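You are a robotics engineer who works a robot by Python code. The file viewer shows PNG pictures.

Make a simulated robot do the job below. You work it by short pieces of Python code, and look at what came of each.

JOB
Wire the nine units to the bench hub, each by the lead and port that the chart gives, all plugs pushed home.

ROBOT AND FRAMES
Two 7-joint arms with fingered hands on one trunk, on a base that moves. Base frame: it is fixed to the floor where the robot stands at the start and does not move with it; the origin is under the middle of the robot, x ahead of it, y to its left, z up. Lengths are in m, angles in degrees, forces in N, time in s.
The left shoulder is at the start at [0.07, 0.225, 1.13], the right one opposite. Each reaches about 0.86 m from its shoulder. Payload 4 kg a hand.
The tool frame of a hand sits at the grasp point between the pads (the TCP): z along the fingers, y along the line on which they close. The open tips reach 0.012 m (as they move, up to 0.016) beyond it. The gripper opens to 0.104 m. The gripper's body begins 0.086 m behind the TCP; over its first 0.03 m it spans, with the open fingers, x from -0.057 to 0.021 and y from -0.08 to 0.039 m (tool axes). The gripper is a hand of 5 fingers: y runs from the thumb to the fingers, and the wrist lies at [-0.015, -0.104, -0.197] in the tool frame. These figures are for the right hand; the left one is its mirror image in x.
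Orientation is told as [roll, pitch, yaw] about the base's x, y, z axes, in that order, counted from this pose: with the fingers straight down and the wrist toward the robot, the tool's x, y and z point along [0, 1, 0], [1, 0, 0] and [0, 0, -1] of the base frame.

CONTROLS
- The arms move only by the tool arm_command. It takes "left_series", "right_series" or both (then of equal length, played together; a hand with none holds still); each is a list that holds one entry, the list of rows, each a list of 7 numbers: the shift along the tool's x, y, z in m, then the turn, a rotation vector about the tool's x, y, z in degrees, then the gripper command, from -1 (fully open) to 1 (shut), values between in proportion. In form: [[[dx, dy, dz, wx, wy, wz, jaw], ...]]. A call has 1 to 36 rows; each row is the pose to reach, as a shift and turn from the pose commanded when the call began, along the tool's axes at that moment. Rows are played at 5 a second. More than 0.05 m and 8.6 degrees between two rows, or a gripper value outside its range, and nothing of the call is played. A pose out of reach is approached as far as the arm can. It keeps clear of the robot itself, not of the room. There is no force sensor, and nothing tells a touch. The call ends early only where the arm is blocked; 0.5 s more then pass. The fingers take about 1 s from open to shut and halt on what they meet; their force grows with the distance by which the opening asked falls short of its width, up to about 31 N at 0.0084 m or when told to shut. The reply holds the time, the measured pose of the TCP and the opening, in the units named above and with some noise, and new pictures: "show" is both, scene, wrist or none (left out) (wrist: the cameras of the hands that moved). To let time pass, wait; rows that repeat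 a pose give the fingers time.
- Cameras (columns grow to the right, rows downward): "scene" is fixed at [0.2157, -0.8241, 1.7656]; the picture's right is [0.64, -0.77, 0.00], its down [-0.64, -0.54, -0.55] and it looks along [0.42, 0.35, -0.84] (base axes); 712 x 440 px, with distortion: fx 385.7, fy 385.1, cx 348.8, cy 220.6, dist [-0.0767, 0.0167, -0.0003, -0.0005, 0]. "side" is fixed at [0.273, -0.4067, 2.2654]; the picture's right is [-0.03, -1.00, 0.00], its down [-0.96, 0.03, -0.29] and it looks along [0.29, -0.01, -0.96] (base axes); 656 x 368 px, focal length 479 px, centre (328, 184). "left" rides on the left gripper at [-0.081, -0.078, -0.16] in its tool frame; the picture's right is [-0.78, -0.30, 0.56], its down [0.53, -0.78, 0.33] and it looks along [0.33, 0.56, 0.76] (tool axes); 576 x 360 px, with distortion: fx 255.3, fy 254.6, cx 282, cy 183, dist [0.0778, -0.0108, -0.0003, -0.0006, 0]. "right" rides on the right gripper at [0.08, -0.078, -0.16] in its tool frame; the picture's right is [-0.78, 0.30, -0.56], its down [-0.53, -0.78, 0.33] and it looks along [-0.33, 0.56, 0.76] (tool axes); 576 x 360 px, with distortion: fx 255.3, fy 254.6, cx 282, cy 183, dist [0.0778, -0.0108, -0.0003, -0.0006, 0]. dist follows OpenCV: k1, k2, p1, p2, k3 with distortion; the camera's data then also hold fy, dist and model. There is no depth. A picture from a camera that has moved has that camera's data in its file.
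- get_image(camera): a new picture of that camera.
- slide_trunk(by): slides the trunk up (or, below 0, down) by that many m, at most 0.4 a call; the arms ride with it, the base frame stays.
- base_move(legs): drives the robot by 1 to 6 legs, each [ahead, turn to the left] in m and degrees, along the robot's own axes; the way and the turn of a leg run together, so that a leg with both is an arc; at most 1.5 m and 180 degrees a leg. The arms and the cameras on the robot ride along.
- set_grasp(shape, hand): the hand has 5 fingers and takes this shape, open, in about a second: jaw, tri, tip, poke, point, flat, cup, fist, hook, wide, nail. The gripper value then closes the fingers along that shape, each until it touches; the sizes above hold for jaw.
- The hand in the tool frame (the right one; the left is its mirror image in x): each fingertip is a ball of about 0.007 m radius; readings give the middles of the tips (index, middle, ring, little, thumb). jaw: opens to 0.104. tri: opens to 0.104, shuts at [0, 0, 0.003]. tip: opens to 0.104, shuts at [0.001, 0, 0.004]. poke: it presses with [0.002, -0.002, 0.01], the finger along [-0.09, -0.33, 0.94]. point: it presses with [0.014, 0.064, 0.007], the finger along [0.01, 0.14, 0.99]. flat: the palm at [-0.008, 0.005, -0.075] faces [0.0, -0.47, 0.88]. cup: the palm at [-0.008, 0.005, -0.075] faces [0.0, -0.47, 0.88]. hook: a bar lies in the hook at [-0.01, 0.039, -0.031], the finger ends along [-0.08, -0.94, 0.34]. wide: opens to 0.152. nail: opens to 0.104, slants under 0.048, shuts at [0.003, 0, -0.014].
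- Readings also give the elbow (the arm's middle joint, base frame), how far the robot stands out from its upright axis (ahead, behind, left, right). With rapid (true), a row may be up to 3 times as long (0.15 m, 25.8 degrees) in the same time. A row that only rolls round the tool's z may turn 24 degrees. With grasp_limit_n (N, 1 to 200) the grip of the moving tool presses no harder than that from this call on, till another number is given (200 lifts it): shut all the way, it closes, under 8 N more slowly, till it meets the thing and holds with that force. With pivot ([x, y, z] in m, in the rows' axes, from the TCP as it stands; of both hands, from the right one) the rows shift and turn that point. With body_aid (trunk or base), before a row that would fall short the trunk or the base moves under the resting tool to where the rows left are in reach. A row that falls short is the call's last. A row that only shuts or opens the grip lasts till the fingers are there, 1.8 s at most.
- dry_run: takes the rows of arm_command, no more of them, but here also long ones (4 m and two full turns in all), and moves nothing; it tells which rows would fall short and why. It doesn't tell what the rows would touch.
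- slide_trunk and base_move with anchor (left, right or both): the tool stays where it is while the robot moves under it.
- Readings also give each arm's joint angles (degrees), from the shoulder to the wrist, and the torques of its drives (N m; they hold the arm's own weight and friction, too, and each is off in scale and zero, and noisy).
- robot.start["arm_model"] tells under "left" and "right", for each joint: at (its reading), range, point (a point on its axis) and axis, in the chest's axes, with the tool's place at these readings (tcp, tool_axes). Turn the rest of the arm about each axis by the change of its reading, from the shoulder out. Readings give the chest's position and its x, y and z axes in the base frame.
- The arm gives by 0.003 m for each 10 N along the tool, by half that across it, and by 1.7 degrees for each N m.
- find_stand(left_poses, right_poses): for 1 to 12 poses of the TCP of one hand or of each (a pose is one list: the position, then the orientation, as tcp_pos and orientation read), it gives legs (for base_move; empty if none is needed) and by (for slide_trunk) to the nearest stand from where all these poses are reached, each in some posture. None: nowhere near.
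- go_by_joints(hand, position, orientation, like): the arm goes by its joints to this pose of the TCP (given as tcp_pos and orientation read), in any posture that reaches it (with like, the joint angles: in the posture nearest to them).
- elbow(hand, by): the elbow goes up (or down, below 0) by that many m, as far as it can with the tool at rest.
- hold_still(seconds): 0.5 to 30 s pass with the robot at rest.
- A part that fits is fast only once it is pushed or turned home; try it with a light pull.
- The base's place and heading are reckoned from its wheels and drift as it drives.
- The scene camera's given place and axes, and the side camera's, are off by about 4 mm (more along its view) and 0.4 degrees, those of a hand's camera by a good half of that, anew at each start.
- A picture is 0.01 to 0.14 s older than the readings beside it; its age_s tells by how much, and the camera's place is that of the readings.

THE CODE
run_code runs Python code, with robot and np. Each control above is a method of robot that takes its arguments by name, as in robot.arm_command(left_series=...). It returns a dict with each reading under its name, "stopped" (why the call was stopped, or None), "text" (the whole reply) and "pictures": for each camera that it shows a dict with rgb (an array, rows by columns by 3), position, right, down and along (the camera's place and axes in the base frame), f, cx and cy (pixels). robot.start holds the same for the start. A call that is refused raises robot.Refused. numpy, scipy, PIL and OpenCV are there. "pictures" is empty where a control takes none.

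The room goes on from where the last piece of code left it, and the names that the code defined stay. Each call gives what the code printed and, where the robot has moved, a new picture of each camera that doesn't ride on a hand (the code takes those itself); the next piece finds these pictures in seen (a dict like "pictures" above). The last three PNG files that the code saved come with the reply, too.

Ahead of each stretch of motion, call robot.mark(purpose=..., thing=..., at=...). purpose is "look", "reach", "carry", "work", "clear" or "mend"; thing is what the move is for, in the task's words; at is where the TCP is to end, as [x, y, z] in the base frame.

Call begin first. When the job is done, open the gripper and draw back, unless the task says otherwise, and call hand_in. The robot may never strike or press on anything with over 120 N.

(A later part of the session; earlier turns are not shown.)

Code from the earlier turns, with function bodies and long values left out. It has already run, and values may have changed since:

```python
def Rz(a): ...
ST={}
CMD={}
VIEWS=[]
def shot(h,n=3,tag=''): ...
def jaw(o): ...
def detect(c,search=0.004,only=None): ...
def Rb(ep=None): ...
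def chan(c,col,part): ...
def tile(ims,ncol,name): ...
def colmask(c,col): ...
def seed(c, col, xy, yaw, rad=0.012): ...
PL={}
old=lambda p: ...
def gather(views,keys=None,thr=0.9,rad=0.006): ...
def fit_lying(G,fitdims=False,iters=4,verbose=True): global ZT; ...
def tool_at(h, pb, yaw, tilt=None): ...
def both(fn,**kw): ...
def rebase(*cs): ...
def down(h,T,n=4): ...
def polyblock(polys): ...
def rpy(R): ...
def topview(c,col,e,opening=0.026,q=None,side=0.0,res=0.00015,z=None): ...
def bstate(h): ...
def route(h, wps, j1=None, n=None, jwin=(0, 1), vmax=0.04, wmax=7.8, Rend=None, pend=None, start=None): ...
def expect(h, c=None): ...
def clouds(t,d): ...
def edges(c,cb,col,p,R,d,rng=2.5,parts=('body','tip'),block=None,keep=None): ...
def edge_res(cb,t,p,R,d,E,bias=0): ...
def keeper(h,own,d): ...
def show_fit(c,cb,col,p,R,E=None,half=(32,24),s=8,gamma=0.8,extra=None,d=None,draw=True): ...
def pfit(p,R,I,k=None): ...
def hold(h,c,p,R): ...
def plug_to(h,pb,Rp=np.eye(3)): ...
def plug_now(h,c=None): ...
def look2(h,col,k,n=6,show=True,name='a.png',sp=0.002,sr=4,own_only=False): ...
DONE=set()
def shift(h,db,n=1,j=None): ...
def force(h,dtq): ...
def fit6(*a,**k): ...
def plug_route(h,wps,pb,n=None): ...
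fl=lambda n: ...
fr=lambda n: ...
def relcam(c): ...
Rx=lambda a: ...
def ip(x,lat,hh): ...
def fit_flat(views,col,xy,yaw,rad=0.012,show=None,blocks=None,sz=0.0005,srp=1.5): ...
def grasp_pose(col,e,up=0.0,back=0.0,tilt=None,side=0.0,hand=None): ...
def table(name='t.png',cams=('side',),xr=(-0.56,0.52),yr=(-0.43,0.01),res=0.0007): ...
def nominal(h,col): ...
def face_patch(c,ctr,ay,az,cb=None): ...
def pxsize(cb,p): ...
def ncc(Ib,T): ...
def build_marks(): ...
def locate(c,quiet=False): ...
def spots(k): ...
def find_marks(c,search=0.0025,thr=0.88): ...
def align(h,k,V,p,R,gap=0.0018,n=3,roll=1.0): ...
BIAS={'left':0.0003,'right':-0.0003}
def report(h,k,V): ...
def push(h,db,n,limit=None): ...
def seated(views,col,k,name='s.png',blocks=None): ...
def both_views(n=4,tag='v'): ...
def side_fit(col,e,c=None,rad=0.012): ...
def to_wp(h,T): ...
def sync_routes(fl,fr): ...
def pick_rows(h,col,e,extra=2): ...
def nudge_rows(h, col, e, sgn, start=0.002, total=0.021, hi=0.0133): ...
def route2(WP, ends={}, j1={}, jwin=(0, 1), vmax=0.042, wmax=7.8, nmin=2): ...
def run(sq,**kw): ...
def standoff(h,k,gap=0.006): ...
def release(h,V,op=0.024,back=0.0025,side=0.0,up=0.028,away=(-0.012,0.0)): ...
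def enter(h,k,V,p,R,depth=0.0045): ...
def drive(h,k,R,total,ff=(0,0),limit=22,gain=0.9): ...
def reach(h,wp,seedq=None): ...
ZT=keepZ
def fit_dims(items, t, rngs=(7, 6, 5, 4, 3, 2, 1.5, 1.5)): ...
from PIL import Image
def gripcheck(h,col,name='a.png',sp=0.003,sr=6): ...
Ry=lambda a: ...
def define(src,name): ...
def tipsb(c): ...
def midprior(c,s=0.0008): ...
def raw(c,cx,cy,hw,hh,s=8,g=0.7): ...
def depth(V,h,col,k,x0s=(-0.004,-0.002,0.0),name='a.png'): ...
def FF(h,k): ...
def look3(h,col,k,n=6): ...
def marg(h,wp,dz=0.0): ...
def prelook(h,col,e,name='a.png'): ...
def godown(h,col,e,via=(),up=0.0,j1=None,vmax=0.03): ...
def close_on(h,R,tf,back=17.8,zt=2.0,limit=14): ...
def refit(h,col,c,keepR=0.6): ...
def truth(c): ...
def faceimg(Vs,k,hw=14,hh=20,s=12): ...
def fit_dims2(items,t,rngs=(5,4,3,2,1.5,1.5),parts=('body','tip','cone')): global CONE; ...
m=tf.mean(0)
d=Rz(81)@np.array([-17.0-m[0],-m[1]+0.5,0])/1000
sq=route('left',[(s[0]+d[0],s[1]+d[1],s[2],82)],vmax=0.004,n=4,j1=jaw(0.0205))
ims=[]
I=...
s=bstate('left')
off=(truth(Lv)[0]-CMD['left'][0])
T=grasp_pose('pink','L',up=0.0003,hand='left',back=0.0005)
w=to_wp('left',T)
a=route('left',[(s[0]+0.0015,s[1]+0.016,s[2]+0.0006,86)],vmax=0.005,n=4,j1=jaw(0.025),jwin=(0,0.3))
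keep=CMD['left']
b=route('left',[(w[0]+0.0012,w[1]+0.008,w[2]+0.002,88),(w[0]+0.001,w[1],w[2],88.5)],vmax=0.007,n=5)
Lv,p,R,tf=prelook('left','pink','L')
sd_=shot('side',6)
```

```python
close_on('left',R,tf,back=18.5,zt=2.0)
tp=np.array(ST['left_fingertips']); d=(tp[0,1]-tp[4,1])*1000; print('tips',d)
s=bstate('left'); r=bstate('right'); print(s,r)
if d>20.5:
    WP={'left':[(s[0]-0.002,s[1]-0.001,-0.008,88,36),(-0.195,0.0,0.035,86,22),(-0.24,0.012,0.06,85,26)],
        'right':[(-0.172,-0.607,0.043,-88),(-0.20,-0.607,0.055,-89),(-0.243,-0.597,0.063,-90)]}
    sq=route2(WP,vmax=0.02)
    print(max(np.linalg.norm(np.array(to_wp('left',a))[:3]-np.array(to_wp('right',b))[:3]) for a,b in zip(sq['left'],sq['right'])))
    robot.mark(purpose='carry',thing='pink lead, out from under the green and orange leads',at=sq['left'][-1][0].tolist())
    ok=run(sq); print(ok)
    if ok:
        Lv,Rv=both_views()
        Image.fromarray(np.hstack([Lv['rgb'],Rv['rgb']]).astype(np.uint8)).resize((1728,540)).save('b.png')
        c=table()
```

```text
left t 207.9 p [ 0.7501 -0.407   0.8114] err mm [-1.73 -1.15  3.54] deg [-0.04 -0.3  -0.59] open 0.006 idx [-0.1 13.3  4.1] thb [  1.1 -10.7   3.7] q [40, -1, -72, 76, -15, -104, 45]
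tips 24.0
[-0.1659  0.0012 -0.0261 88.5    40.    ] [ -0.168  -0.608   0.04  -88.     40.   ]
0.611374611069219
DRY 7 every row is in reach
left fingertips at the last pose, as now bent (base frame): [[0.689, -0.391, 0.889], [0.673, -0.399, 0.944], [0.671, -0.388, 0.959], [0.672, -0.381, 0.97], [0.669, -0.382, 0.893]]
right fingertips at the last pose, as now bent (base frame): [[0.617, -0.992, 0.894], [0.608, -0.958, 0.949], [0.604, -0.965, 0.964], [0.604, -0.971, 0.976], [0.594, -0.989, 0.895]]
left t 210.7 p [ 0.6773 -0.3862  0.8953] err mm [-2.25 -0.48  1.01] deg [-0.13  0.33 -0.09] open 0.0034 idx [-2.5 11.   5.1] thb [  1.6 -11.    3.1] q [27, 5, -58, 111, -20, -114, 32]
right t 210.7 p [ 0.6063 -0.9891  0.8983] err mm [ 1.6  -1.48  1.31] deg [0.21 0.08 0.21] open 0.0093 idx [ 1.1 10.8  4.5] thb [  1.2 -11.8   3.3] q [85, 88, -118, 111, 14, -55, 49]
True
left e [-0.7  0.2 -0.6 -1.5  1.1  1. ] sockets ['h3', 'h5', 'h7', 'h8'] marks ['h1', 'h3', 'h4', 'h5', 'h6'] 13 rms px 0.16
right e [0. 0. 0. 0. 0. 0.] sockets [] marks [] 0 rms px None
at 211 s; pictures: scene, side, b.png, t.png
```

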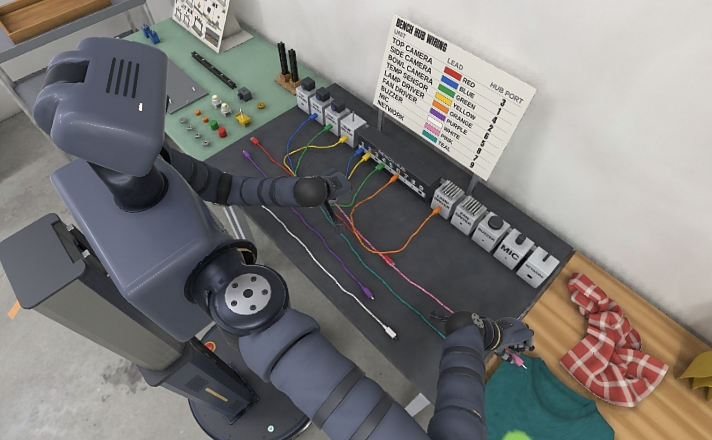

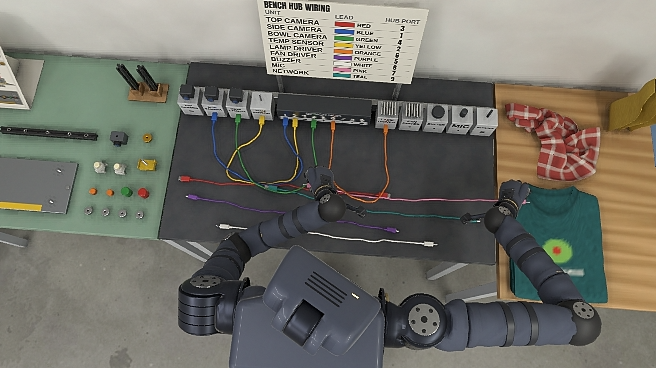

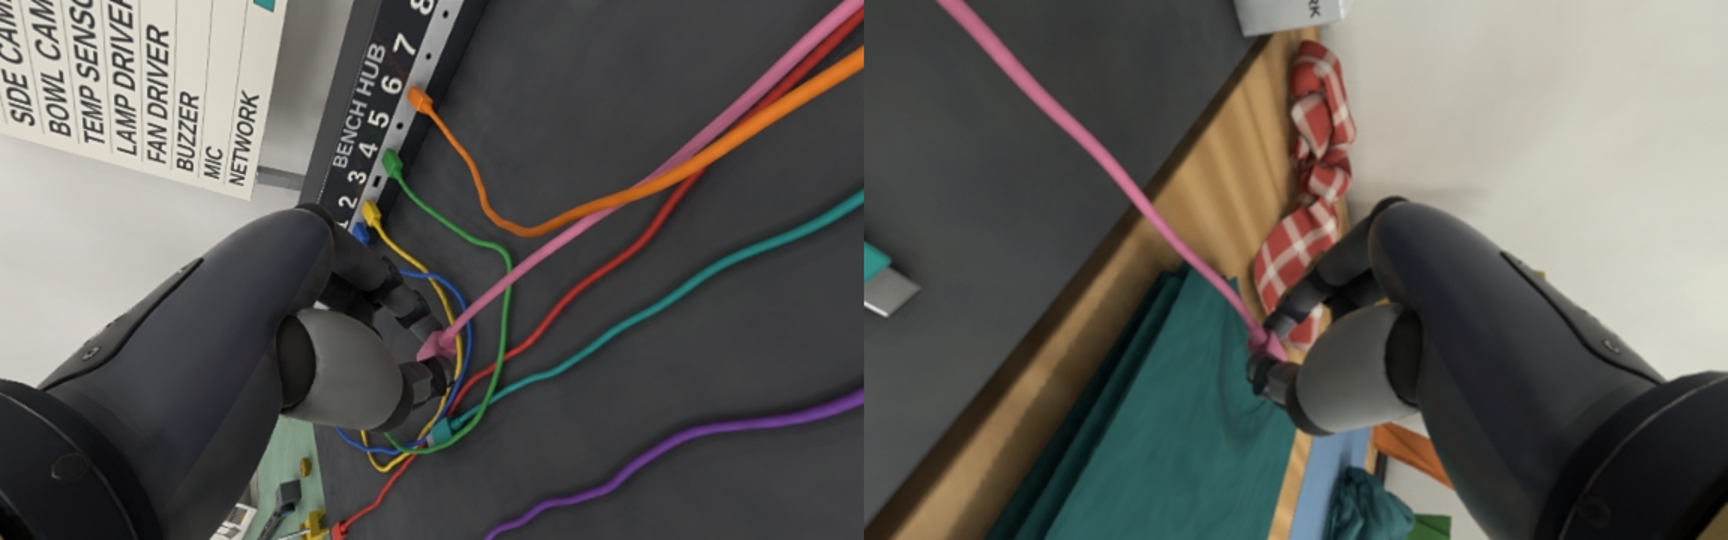

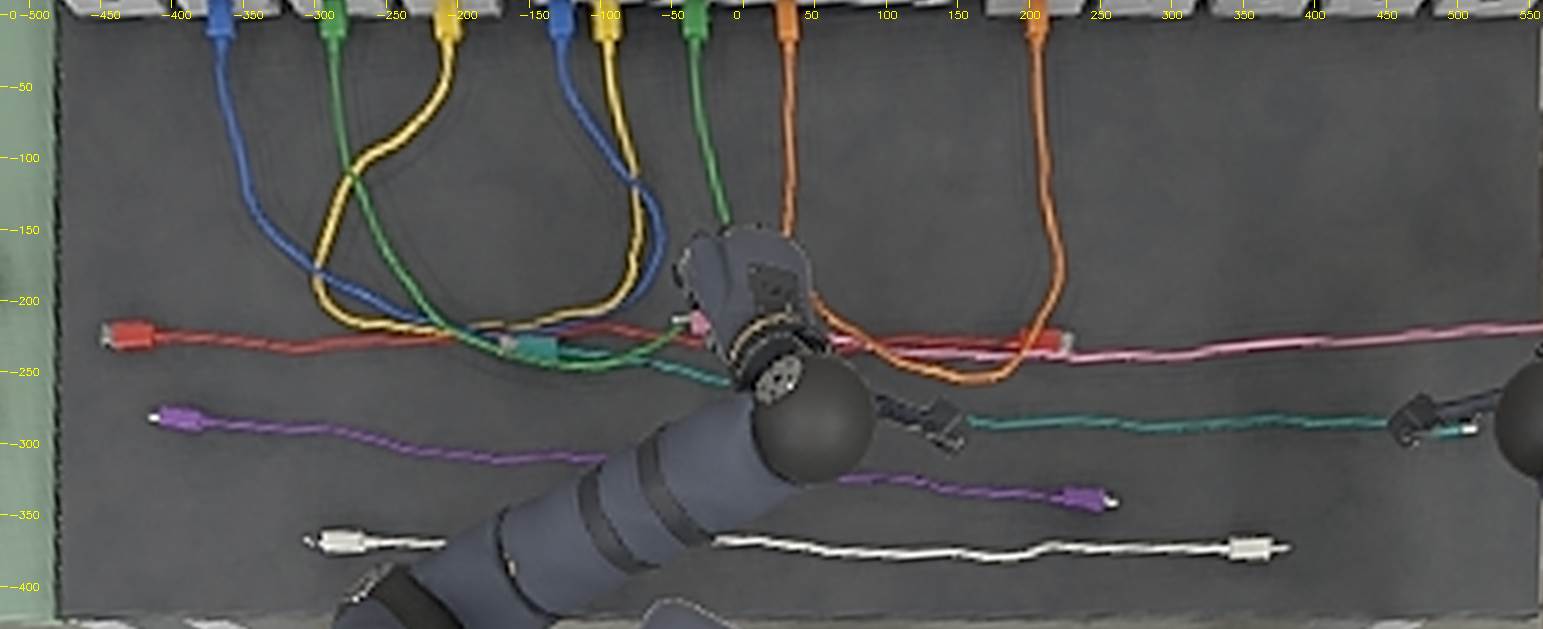

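```python
sq=route2({'left':[(-0.302,0.055,0.062,84,36)],'right':[(-0.305,-0.556,0.064,-90)]},vmax=0.02)
ok=run(sq); print(ok)
if ok:
    Lv,Rv=both_views()
    nominal('left','pink'); nominal('right','pink')
    refit('left','pink',Lv); refit('right','pink',Rv)
    Image.fromarray(np.hstack([Lv['rgb'],Rv['rgb']]).astype(np.uint8)).resize((1728,540)).save('b.png')
    c=table()
```

```text
DRY 5 every row is in reach
left fingertips at the last pose, as now bent (base frame): [[0.633, -0.338, 0.892], [0.614, -0.364, 0.95], [0.614, -0.354, 0.966], [0.615, -0.347, 0.977], [0.612, -0.332, 0.896]]
right fingertips at the last pose, as now bent (base frame): [[0.56, -0.944, 0.895], [0.551, -0.91, 0.95], [0.547, -0.917, 0.966], [0.547, -0.923, 0.977], [0.537, -0.941, 0.896]]
left t 212.6 p [ 0.622  -0.3366  0.8973] err mm [-0.96 -0.44  1.21] deg [ 0.36  0.23 -0.19] open 0.0042 idx [-0.6 11.4  4.6] thb [  1.6 -11.    3.1] q [12, 4, -57, 121, -42, -115, 16]
right t 212.6 p [ 0.5473 -0.9408  0.8984] err mm [-0.7  -1.25  0.41] deg [ 0.2  -0.02  0.21] open 0.0103 idx [ 1.1 10.8  4.5] thb [ -0.3 -12.2   3.2] q [82, 95, -120, 126, 6, -63, 54]
True
left e [-1.   0.3  0.2 -0.3 -0.4  2.1] sockets ['h3', 'h5'] marks ['h1', 'h3', 'h4', 'h5', 'temp'] 18 rms px 0.08
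right e [-0.   0.2 -0.3  0.   0.4  0.3] sockets [] marks ['net'] 1 rms px 0.01
left rel [ 3.8 -2.3 -1.2] front [-301.16   71.9    59.57] rpy [ 3.9  1.6 82.7] tip [-299.51   84.79   59.19] +- [0.96 1.37 0.75] [2.6 1.  1. ] [35] 0.34
   tips [[-17.2, -11.7, 2.3], [-16.8, 10.8, 3.4]]
right rel [-1.2 -1.5  0.3] front [-304.66 -577.46   60.8 ] rpy [ -1.3  -1.4 -89.4] tip [-304.52 -590.46   61.12] +- [0.75 1.45 0.62] [2.7 0.8 0.8] [38] 0.3
   tips [[-19.5, 12.3, 1.6], [-19.3, -10.8, 3.0]]
at 213 s; pictures: scene, side, b.png, t.png
```

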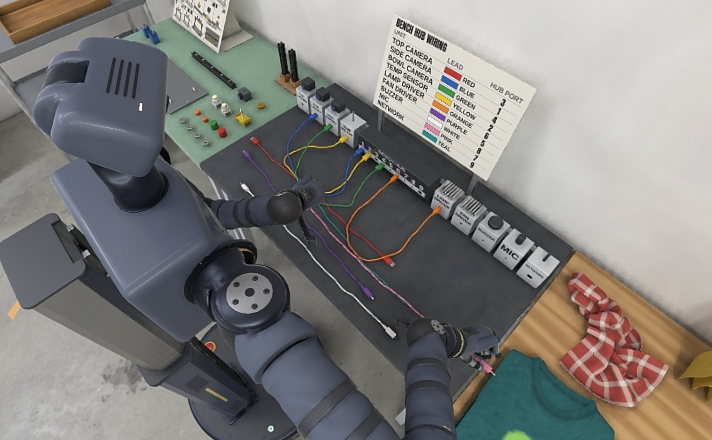

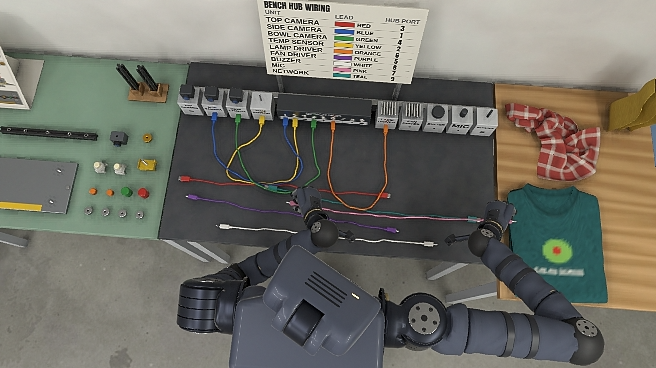

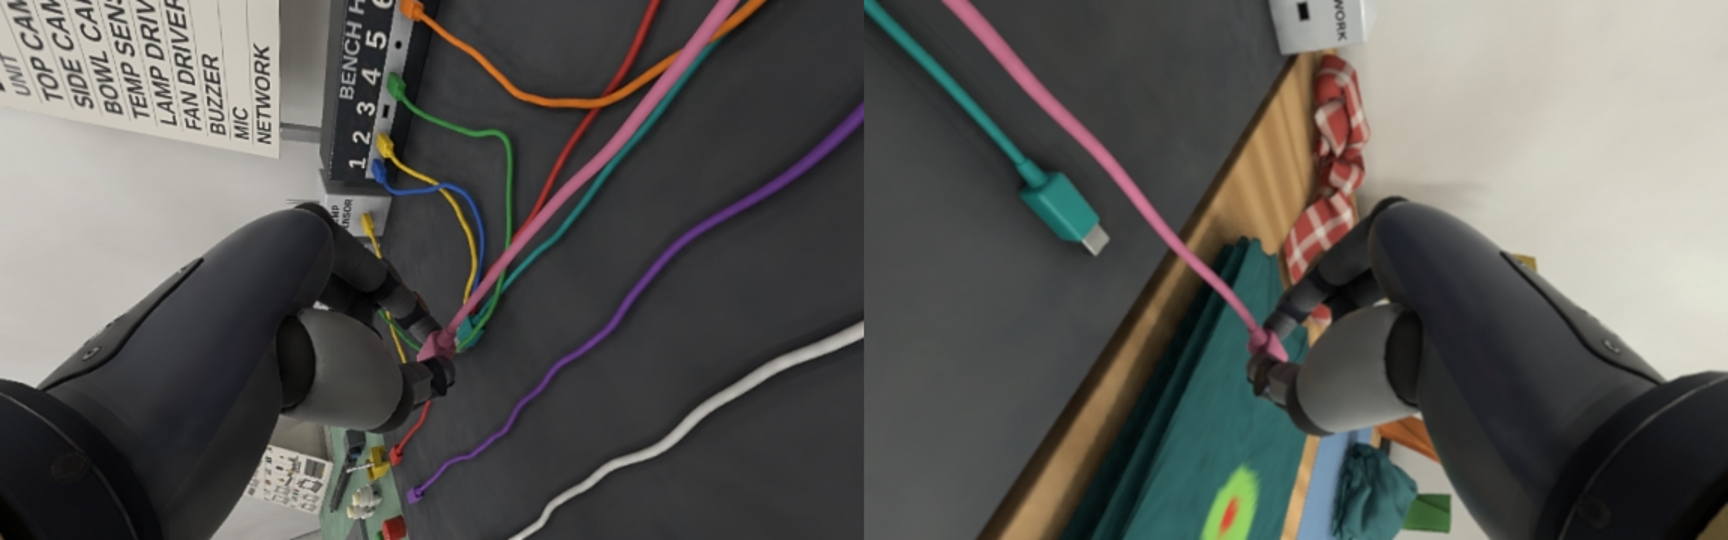

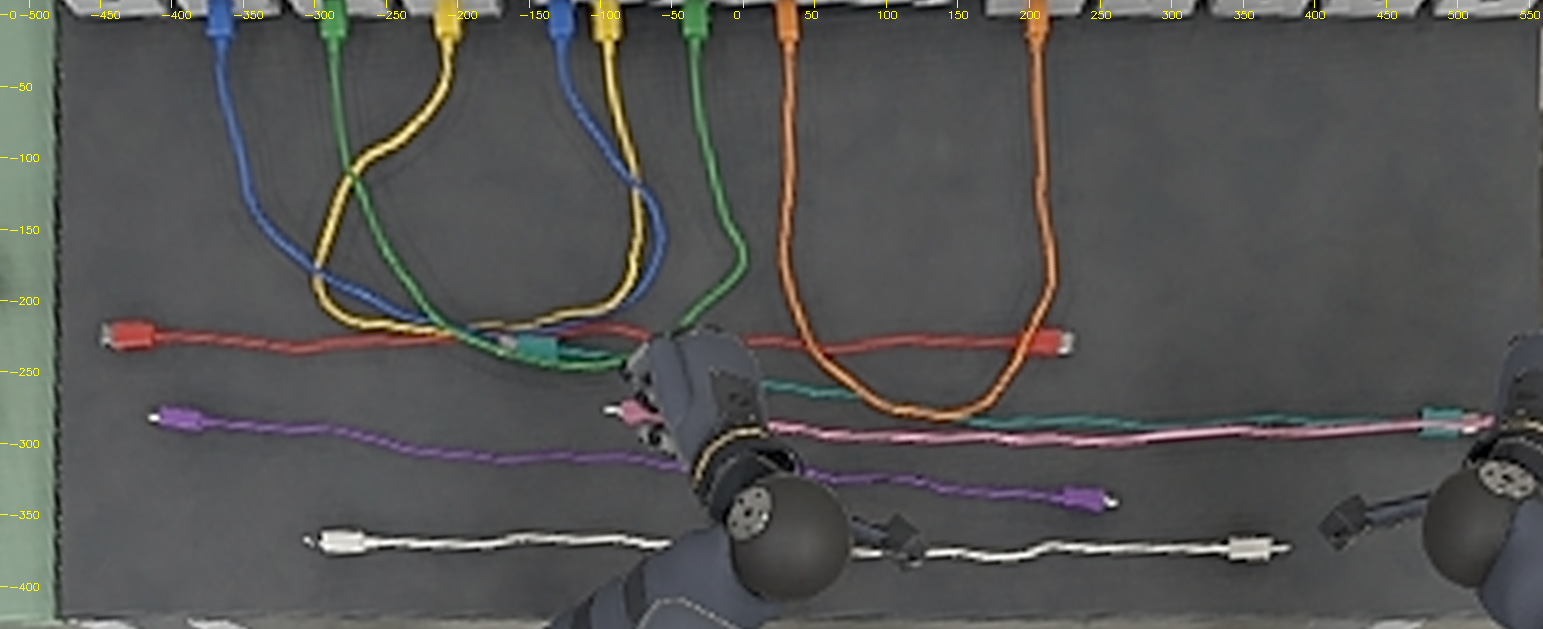

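```python
TRv=Rv
WP={'left':[(-0.255,0.01,0.118,66,38),(-0.17,-0.125,0.165,36),(-0.10,-0.205,0.082,3),(-0.052,-0.215,0.028,0)],
    'right':[(-0.258,-0.562,0.12,-76),(-0.17,-0.525,0.165,-42),(-0.10,-0.447,0.075,-3)]}
sq=route2(WP,ends={'right':standoff('right','mic')},vmax=0.035)
print(max(np.linalg.norm(np.array(to_wp('left',a))[:3]-np.array(to_wp('right',b))[:3]) for a,b in zip(sq['left'],sq['right'])))
robot.mark(purpose='carry',thing='pink lead to the MIC',at=sq['right'][-1][0].tolist())
ok=run(sq); print(ok)
if ok:
    THING='pink lead into the MIC'
    V,p,R,I=look2('right','pink','mic',sp=0.003,sr=6); report('right','mic',V); print(np.round((tipsb(V[0])-p)@R*1000,1).tolist())
    Image.fromarray(np.hstack([V[1]['rgb'],V[0]['rgb']]).astype(np.uint8)).resize((1728,540)).save('b.png')
    c=table()
```

```text
0.6101188172548954
DRY 22 every row is in reach
left fingertips at the last pose, as now bent (base frame): [[0.836, -0.645, 0.858], [0.804, -0.628, 0.913], [0.813, -0.627, 0.929], [0.819, -0.627, 0.94], [0.839, -0.623, 0.861]]
right fingertips at the last pose, as now bent (base frame): [[0.828, -0.843, 0.834], [0.795, -0.853, 0.889], [0.803, -0.857, 0.904], [0.809, -0.858, 0.916], [0.825, -0.866, 0.835]]
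left t 217.5 p [ 0.8363 -0.6336  0.8632] err mm [-0.76 -0.58  1.21] deg [-0.06  0.31 -0.09] open 0.0027 idx [-0.6 11.4  4.6] thb [ -1.1 -11.5   2.7] q [63, -4, -85, 57, 44, -31, -30]
right t 217.5 p [ 0.8248 -0.8524  0.8379] err mm [0.91 0.67 0.96] deg [-0.15 -0.04  0.24] open 0.0112 idx [ 1.1 10.8  4.5] thb [  0.1 -11.6   1.7] q [57, 53, -76, 50, 141, -49, -139]
True
right e [-0.7  0.1 -1.2 -1.1  0.3 -0.5] sockets ['fan'] marks ['fan', 'lamp', 'net'] 24 rms px 0.14
left e [-1.4 -0.5  0.5 -1.3 -0.  -3.8] sockets ['buzz'] marks ['buzz', 'fan', 'lamp', 'mic'] 29 rms px 0.11
front [-16.65   0.88  -0.16] rpy [-2.9 -1.6 -1.6] tip [-3.66  0.53  0.2 ] +- [0.3  0.52 0.41] [2.9 0.6 0.8] [42, 32] 0.19
   by hand pose [-18.22   0.73   0.25] commanded [-19.   0.   0.]
[[-21.4, 11.3, 3.2], [-21.7, -11.3, 4.4]]
at 218 s; pictures: scene, side, a.png, b.png, t.png
```

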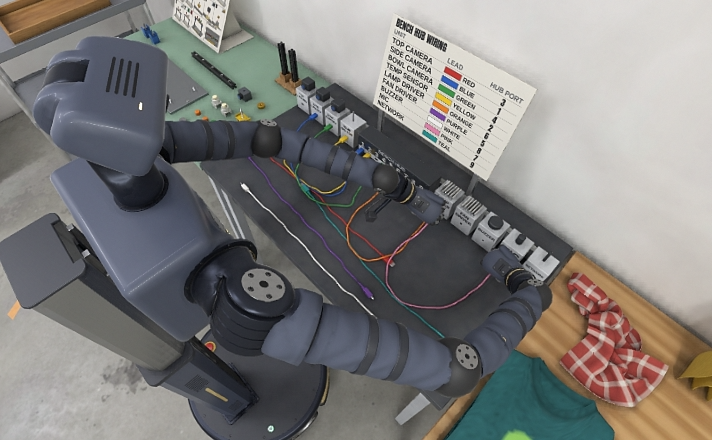

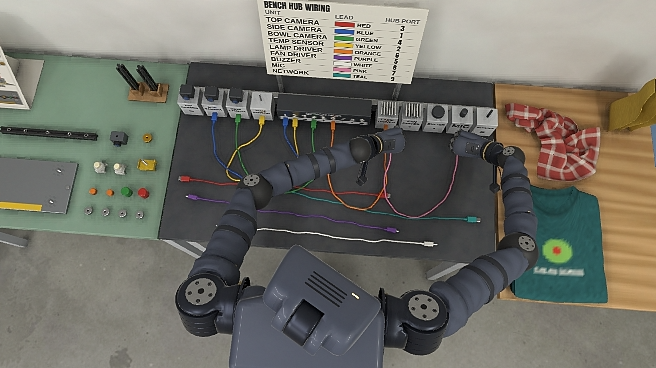

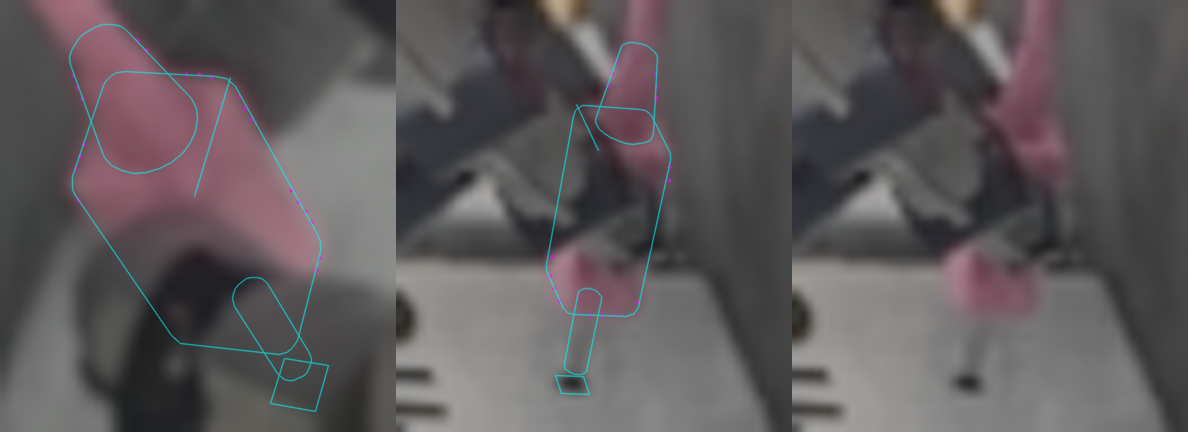

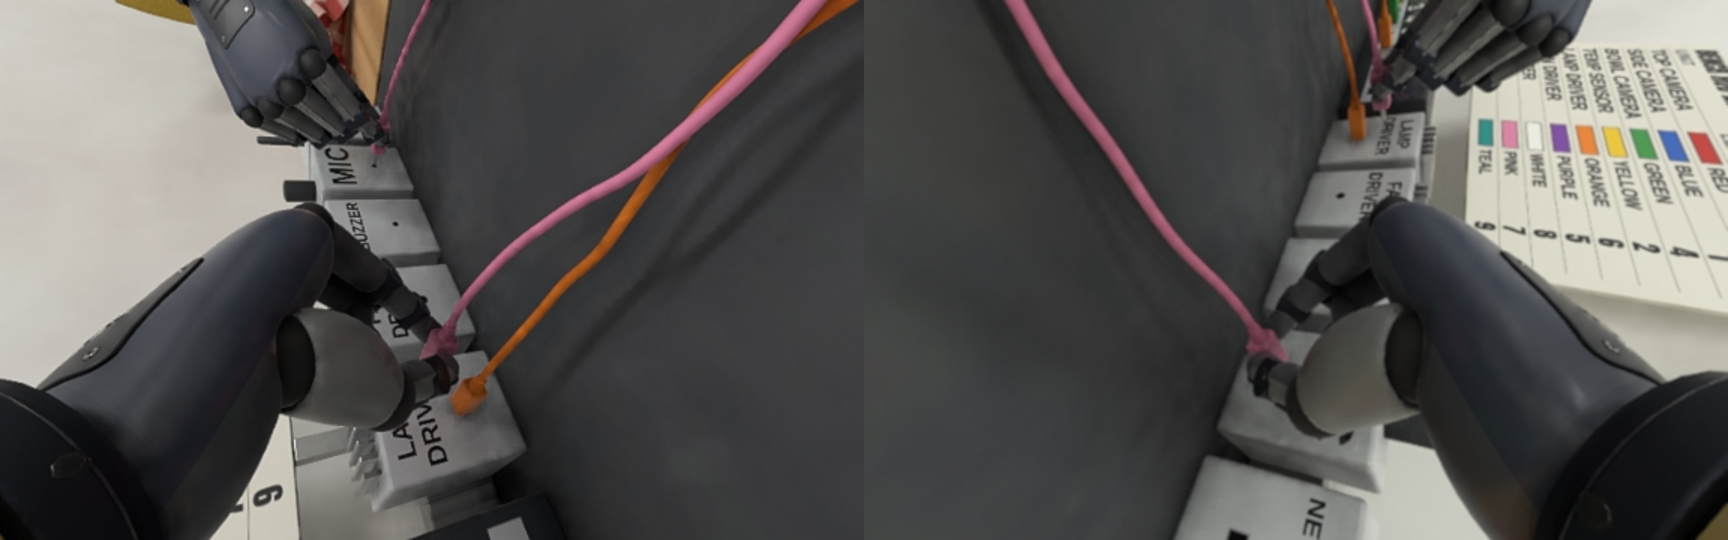

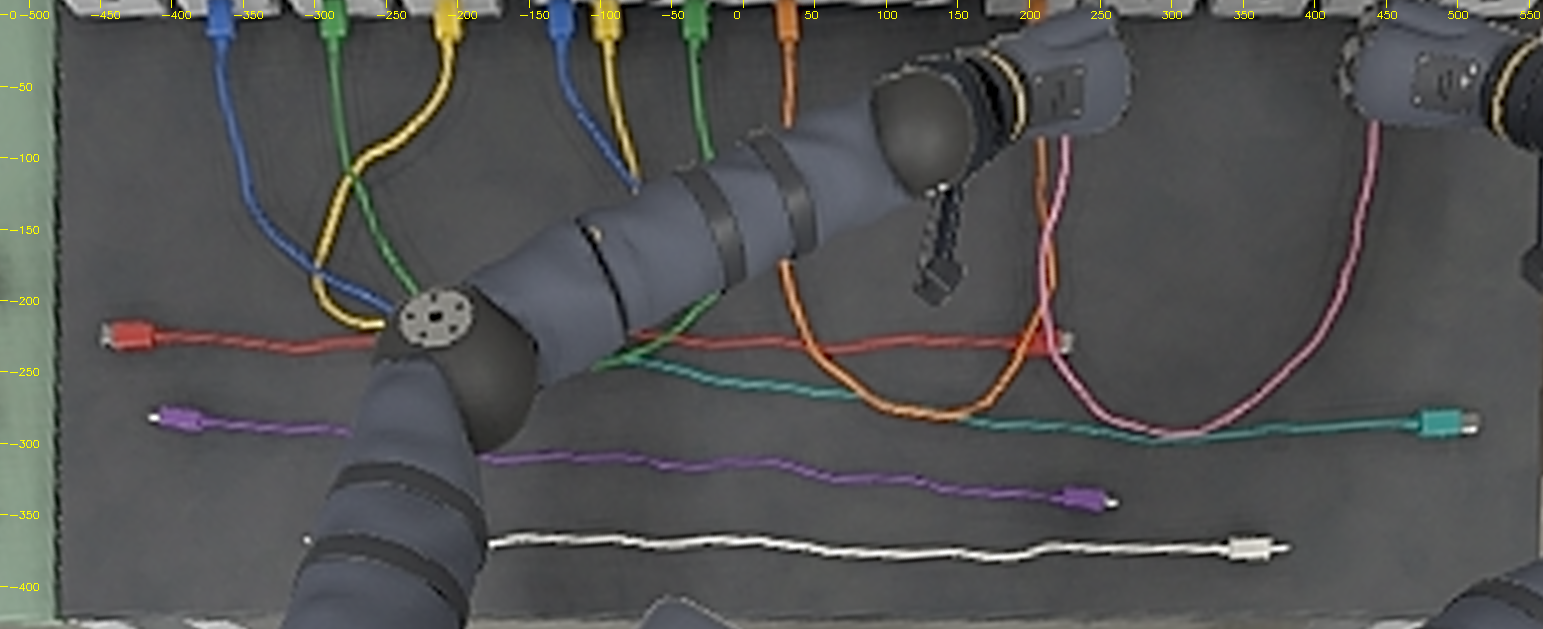

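```python
BIAS['left']=0.0; BIAS['right']=0.0
enter('right','mic',V,p,R)
V,p,R,I=look2('right','pink','mic',sp=0.003,sr=5); report('right','mic',V)
```

```text
right t 219.0 p [ 0.8323 -0.8553  0.837 ] err mm [-0.47 -1.27  0.02] deg [-0.06 -0.02 -0.07] open 0.0122 idx [0.8 9.6 2.6] thb [  0.1 -11.6   1.7] q [57, 51, -75, 47, 141, -50, -140]
tilt [-0.0002, -0.0002, 1.0]
right e [-0.8 -0.8  1.3 -0.2 -0.8 -2. ] sockets ['fan'] marks ['fan', 'lamp', 'net'] 22 rms px 0.13
left e [ 0.2  0.2 -0.1  0.9 -0.3 -1.9] sockets ['buzz'] marks ['buzz', 'fan', 'lamp', 'mic'] 22 rms px 0.07
front [-10.66  -0.3   -0.29] rpy [-3.3 -3.2  0.6] tip [ 2.32 -0.16  0.43] +- [0.32 0.54 0.44] [2.9 0.6 0.8] [42, 32] 0.21
   by hand pose [-10.24  -1.05  -0.81] commanded [-8.49  0.35 -0.36]
at 219 s; pictures: scene, side, a.png
```

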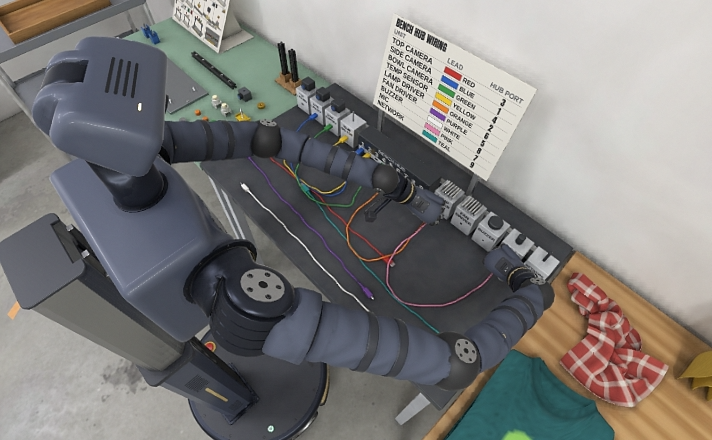

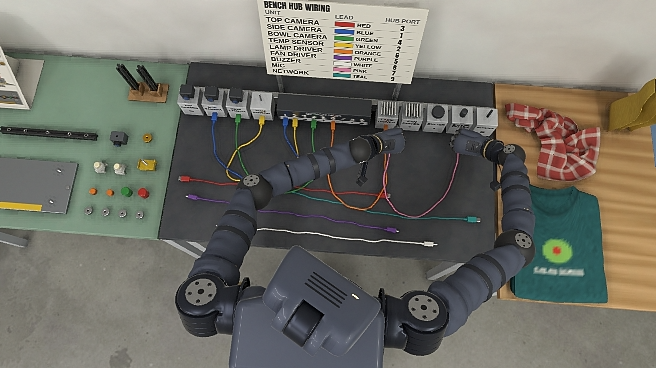

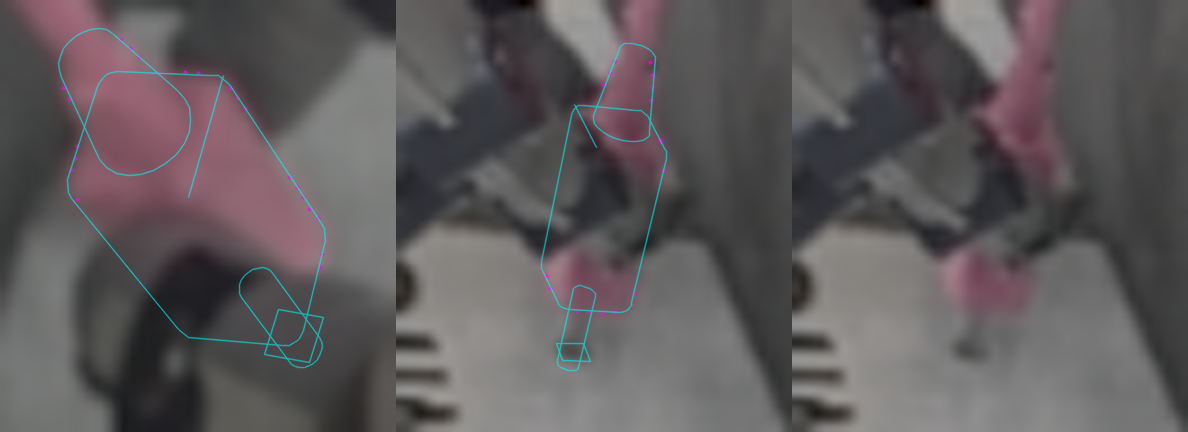

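```python
drive('right','mic',R,0.018,(FF('right','mic')[0],-0.0003),gain=1.1)
V,p,R,I=look3('right','pink','mic')
```

```text
right t 220.9 p [ 0.8458 -0.8552  0.8395] err mm [-5.09 -1.11  1.1 ] deg [-0.12  0.29  0.04] open 0.0108 idx [1.4 9.8 2.5] thb [ 3.4 -9.7  2.2] q [59, 47, -75, 41, 140, -53, -141]
tilt [-0.0019, -0.0001, 1.0]
right e [-1.8 -1.3  0.2 -1.1 -0.3 -1.3] sockets ['fan'] marks ['fan', 'lamp', 'net'] 24 rms px 0.14
left e [-0.7  0.3  1.  -0.6 -0.4 -1. ] sockets ['buzz'] marks ['buzz', 'fan', 'lamp'] 19 rms px 0.09
front [-0.1   0.3   0.25] rpy [-3.8  0.3 -1.7] tip [12.89 -0.08  0.18] +- [0.46 0.68 0.59] [3.3 0.8 0.9] [36, 24] 0.36
front [-0.08  0.31  0.24] rpy [-3.7  0.4 -1.7] tip [12.92 -0.07  0.17] +- [0.46 0.68 0.59] [3.3 0.8 0.9] [36, 24] 0.34
front [-0.05  0.32  0.24] rpy [-3.7  0.4 -1.7] tip [12.95 -0.06  0.16] +- [0.46 0.68 0.59] [3.3 0.8 0.9] [36, 24] 0.34
tips in plug frame [[-20.1, 9.7, 5.2], [-21.3, -9.7, 2.6]]
   by hand pose [ 2.79 -0.13  1.5 ] commanded [9.51 2.45 1.06]
at 221 s; pictures: scene, side, a.png
```

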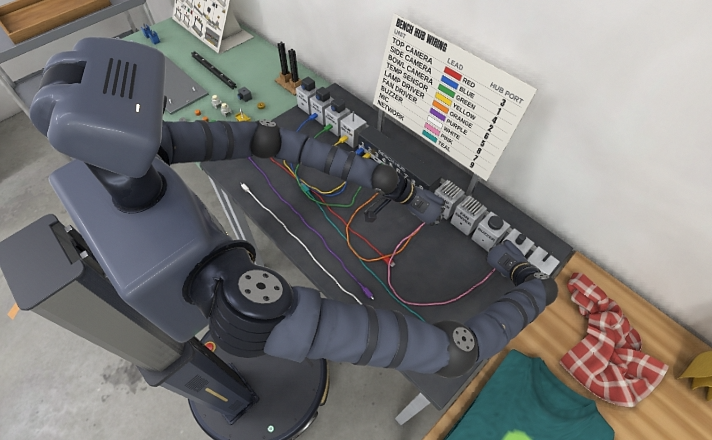

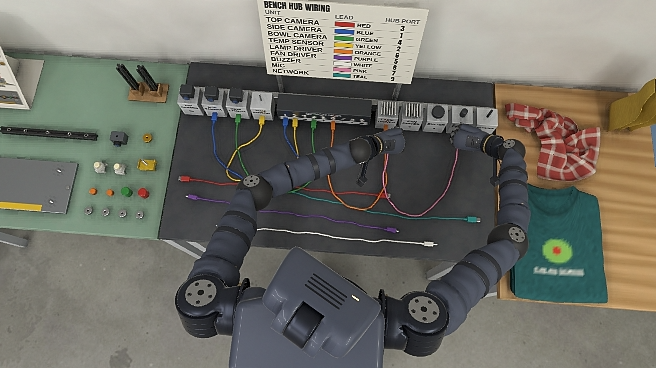

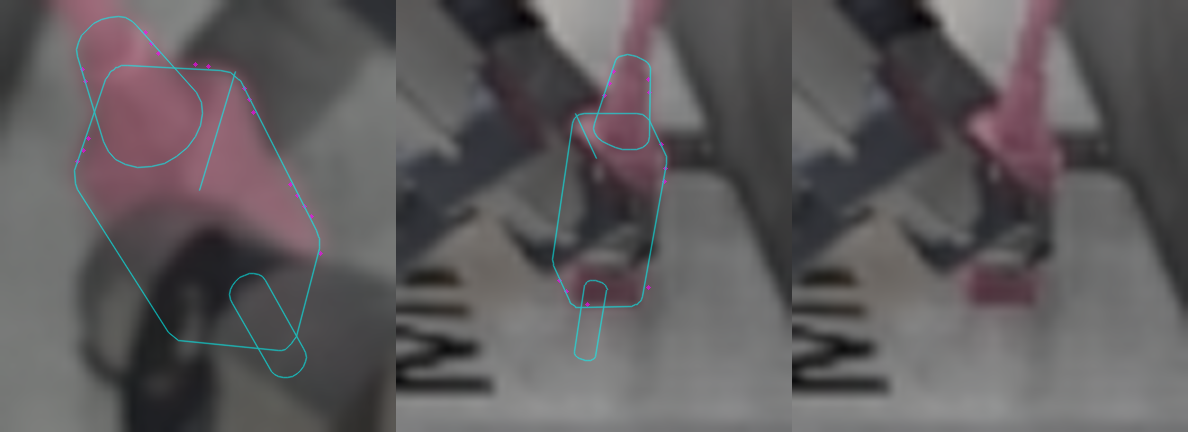

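```python
release('right',V,op=0.024,up=0.028,away=(-0.012,0.004))
DONE.add('mic')
Lv,Rv=both_views(); seated([Rv,Lv],'pink','mic')
p,R=plug_now('left',Lv); p,R,I=fit6([Lv,Rv],'pink',p,R,h='left',sp=0.003,sr=6); pfit(p,R,I); print(np.round((tipsb(Lv)-p)@R*1000,1).tolist())
hold('left',Lv,p,R); rebase(Rv)
THING='pink lead into hub port 7'
T=standoff('left','h7',0.005); w=to_wp('left',T)
WP={'left':[(-0.06,-0.15,0.05,0),(-0.05,-0.075,0.018,w[3])],'right':[(-0.05,-0.37,0.045,0),(-0.047,-0.295,0.03,0),(-0.045,-0.28,0.025,0)]}
sq=route2(WP,ends={'left':T},vmax=0.025)
robot.mark(purpose='carry',thing=THING,at=T[0].tolist())
ok=run(sq); print(ok)
if ok:
    V,p,R,I=look2('left','pink','h7',sp=0.003,sr=6); report('left','h7',V)
```

```text
right t 222.8 p [ 0.8419 -0.8569  0.8385] err mm [ 0.44 -1.39 -0.41] deg [ 0.28  0.24 -0.06] open 0.0245 idx [ 0.1 18.7  4.3] thb [ -0.3 -18.6   2.5] q [58, 49, -74, 43, 140, -53, -140]
right t 224.0 p [ 0.8295 -0.8503  0.8664] err mm [-0.52 -0.18 -0.51] deg [ 0.28  0.24 -0.16] open 0.0248 idx [ 0.1 18.7  4.3] thb [ -0.3 -18.6   2.5] q [59, 55, -74, 54, 137, -50, -134]
left e [-0.9 -0.1  0.5 -0.1 -0.8 -1.7] sockets ['buzz', 'net'] marks ['buzz', 'fan', 'lamp', 'mic'] 23 rms px 0.1
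right e [-2.6  0.8  0.4 -0.5 -1.1  0.2] sockets ['fan', 'buzz'] marks ['fan', 'lamp', 'net'] 25 rms px 0.14
front [-0.1   0.11  0.11] rpy [-0.1  0.9  0. ] tip [12.9   0.11 -0.1 ] +- [0.28 0.25 0.26] [1.1 0.4 0.4] [90, 67] 0.23
front [ -33.02 -218.1    26.33] rpy [ 7.5 -3.1 -4.3] tip [ -20.07 -219.08   27.03] +- [0.27 0.49 0.38] [3.  0.6 0.7] [36, 46] 0.38
[[-19.2, -8.9, 3.6], [-18.8, 12.9, 2.5]]
DRY 8 every row is in reach
left fingertips at the last pose, as now bent (base frame): [[0.871, -0.492, 0.834], [0.841, -0.471, 0.889], [0.851, -0.468, 0.904], [0.857, -0.466, 0.915], [0.873, -0.471, 0.834]]
right fingertips at the last pose, as now bent (base frame): [[0.842, -0.678, 0.856], [0.814, -0.698, 0.901], [0.82, -0.702, 0.918], [0.824, -0.703, 0.93], [0.837, -0.716, 0.857]]
left t 226.0 p [ 0.8672 -0.4796  0.8368] err mm [-1.92  1.22 -1.15] deg [ 0.12 -0.08  0.07] open 0.0031 idx [-0.9  9.6  4.5] thb [  0.9 -10.7   3.6] q [61, 20, -88, 71, 58, -19, -35]
right t 226.0 p [ 0.8377 -0.6956  0.8599] err mm [1.21 1.21 0.91] deg [-0.11 -0.09  0.01] open 0.0248 idx [ 0.1 18.7  4.3] thb [ -0.3 -18.6   2.5] q [64, 52, -88, 79, 120, -24, -108]
True
left e [-1.5 -1.   0.7 -0.7 -0.8 -0.6] sockets ['h5', 'fan', 'buzz'] marks ['fan', 'h5', 'lamp'] 32 rms px 0.11
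right e [ 0.1 -0.1 -0.8 -0.6 -0.7  0.4] sockets ['h8', 'h9'] marks ['buzz', 'fan', 'h6'] 8 rms px 0.15
front [-18.78  -0.35  -2.08] rpy [ 0.5  1.6 -0.5] tip [-5.79 -0.46 -2.44] +- [0.34 0.68 0.52] [3.2 0.7 0.9] [36, 35] 0.24
   by hand pose [-18.2   -0.11  -1.47] commanded [-18.  -0.  -0.]
at 226 s; pictures: scene, side, s.png, a.png
```

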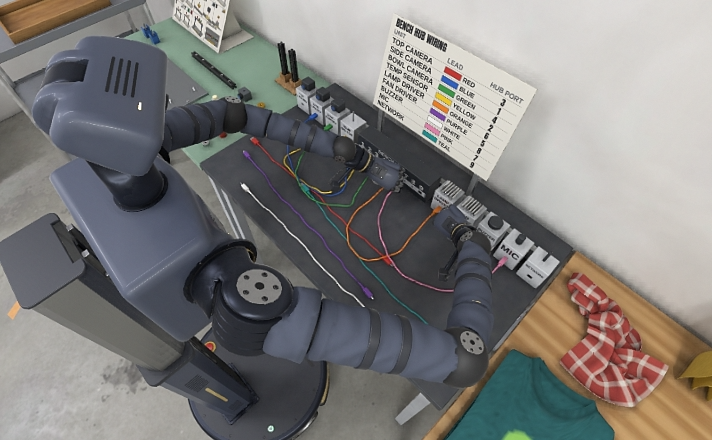

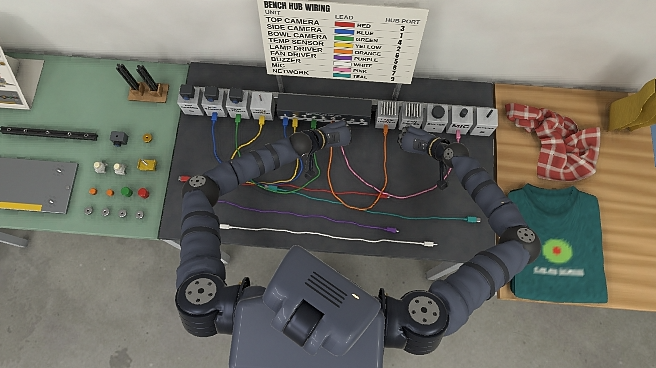

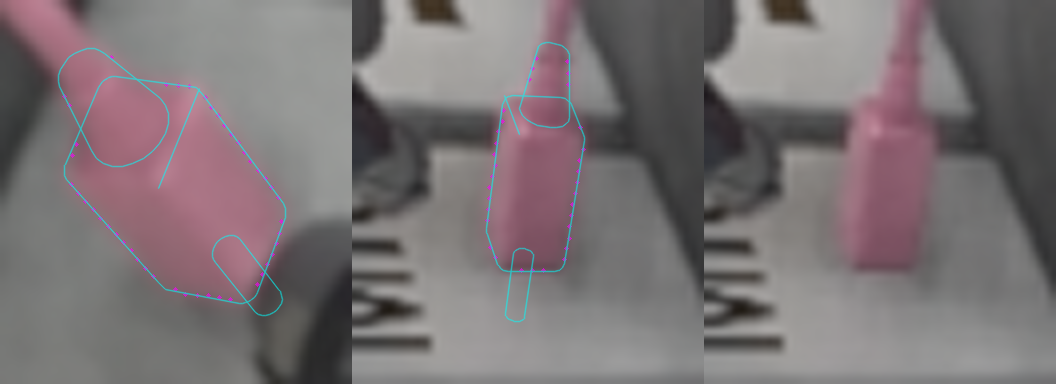

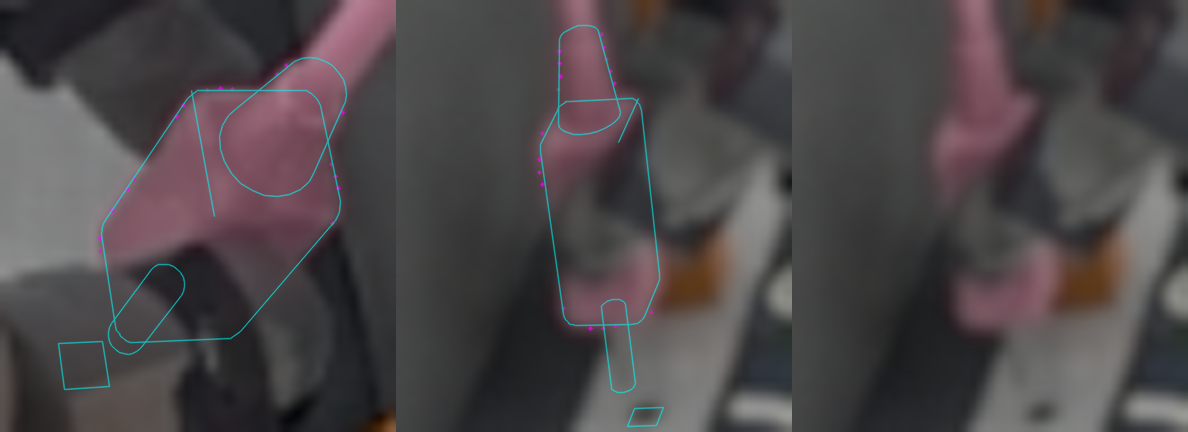

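```python
align('left','h7',V,p,R,gap=0.0022,roll=0.0)
V,p,R,I=look2('left','pink','h7',sp=0.002,sr=4); report('left','h7',V)
```

```text
left t 226.8 p [ 0.8724 -0.4816  0.839 ] err mm [ 0.12 -0.43  1.04] deg [ 0.08  0.04 -0.19] open 0.0031 idx [-0.9  9.6  4.5] thb [  0.9 -10.7   3.6] q [60, 20, -86, 72, 53, -20, -33]
left e [-0.6 -1.5 -0.1 -0.7 -0.7  0.1] sockets ['h5', 'fan', 'buzz'] marks ['fan', 'h5', 'h6', 'lamp'] 35 rms px 0.14
right e [ 0.1 -0.  -0.7 -0.7 -0.5  0.1] sockets ['h8', 'h9'] marks ['buzz', 'fan', 'h6'] 7 rms px 0.16
front [-15.8   -0.07   0.76] rpy [ 1.5 -0.1  0.1] tip [-2.8  -0.05  0.77] +- [0.33 0.66 0.5 ] [2.7 0.7 0.9] [36, 37] 0.24
   by hand pose [-15.48  -0.26   0.62] commanded [-15.2   0.    0. ]
at 227 s; pictures: scene, side, a.png
```

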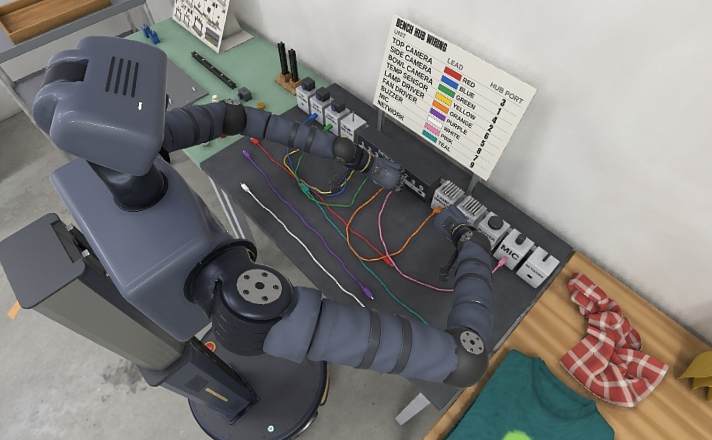

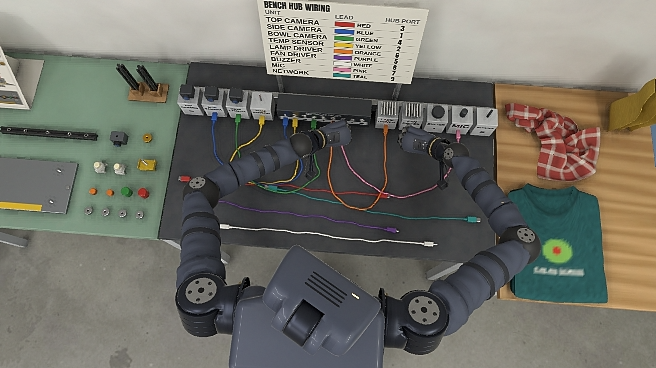

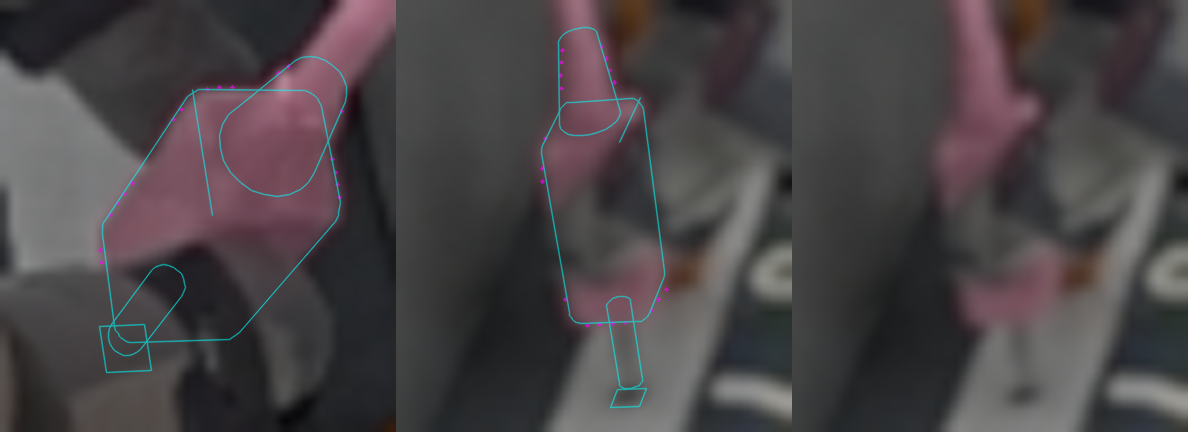

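```python
enter('left','h7',V,p,R)
V,p,R,I=look2('left','pink','h7',sp=0.003,sr=5); report('left','h7',V)
```

```text
left t 228.1 p [ 0.8782 -0.4812  0.8382] err mm [-1.02  0.99  0.4 ] deg [ 0.06  0.1  -0.12] open 0.002 idx [-1.4  9.5  5.3] thb [  0.2 -11.1   4.2] q [61, 19, -88, 70, 57, -18, -35]
tilt [-0.0003, -0.0002, 1.0]
left e [ 0.  -0.4  0.6  0.2 -1.9  0.7] sockets ['h5', 'fan', 'buzz'] marks ['fan', 'h5', 'h6', 'lamp'] 36 rms px 0.12
right e [-0.2  0.1 -0.7 -1.5  0.1 -1.8] sockets ['h8', 'h9'] marks ['buzz', 'fan'] 5 rms px 0.14
front [-10.1   -0.52  -0.36] rpy [-0.5 -0.4  0.5] tip [ 2.9  -0.39 -0.27] +- [0.37 0.71 0.54] [3.  0.7 1. ] [35, 34] 0.24
   by hand pose [-9.51 -0.07  0.27] commanded [-8.5  -0.02 -0.01]
at 228 s; pictures: scene, side, a.png
```

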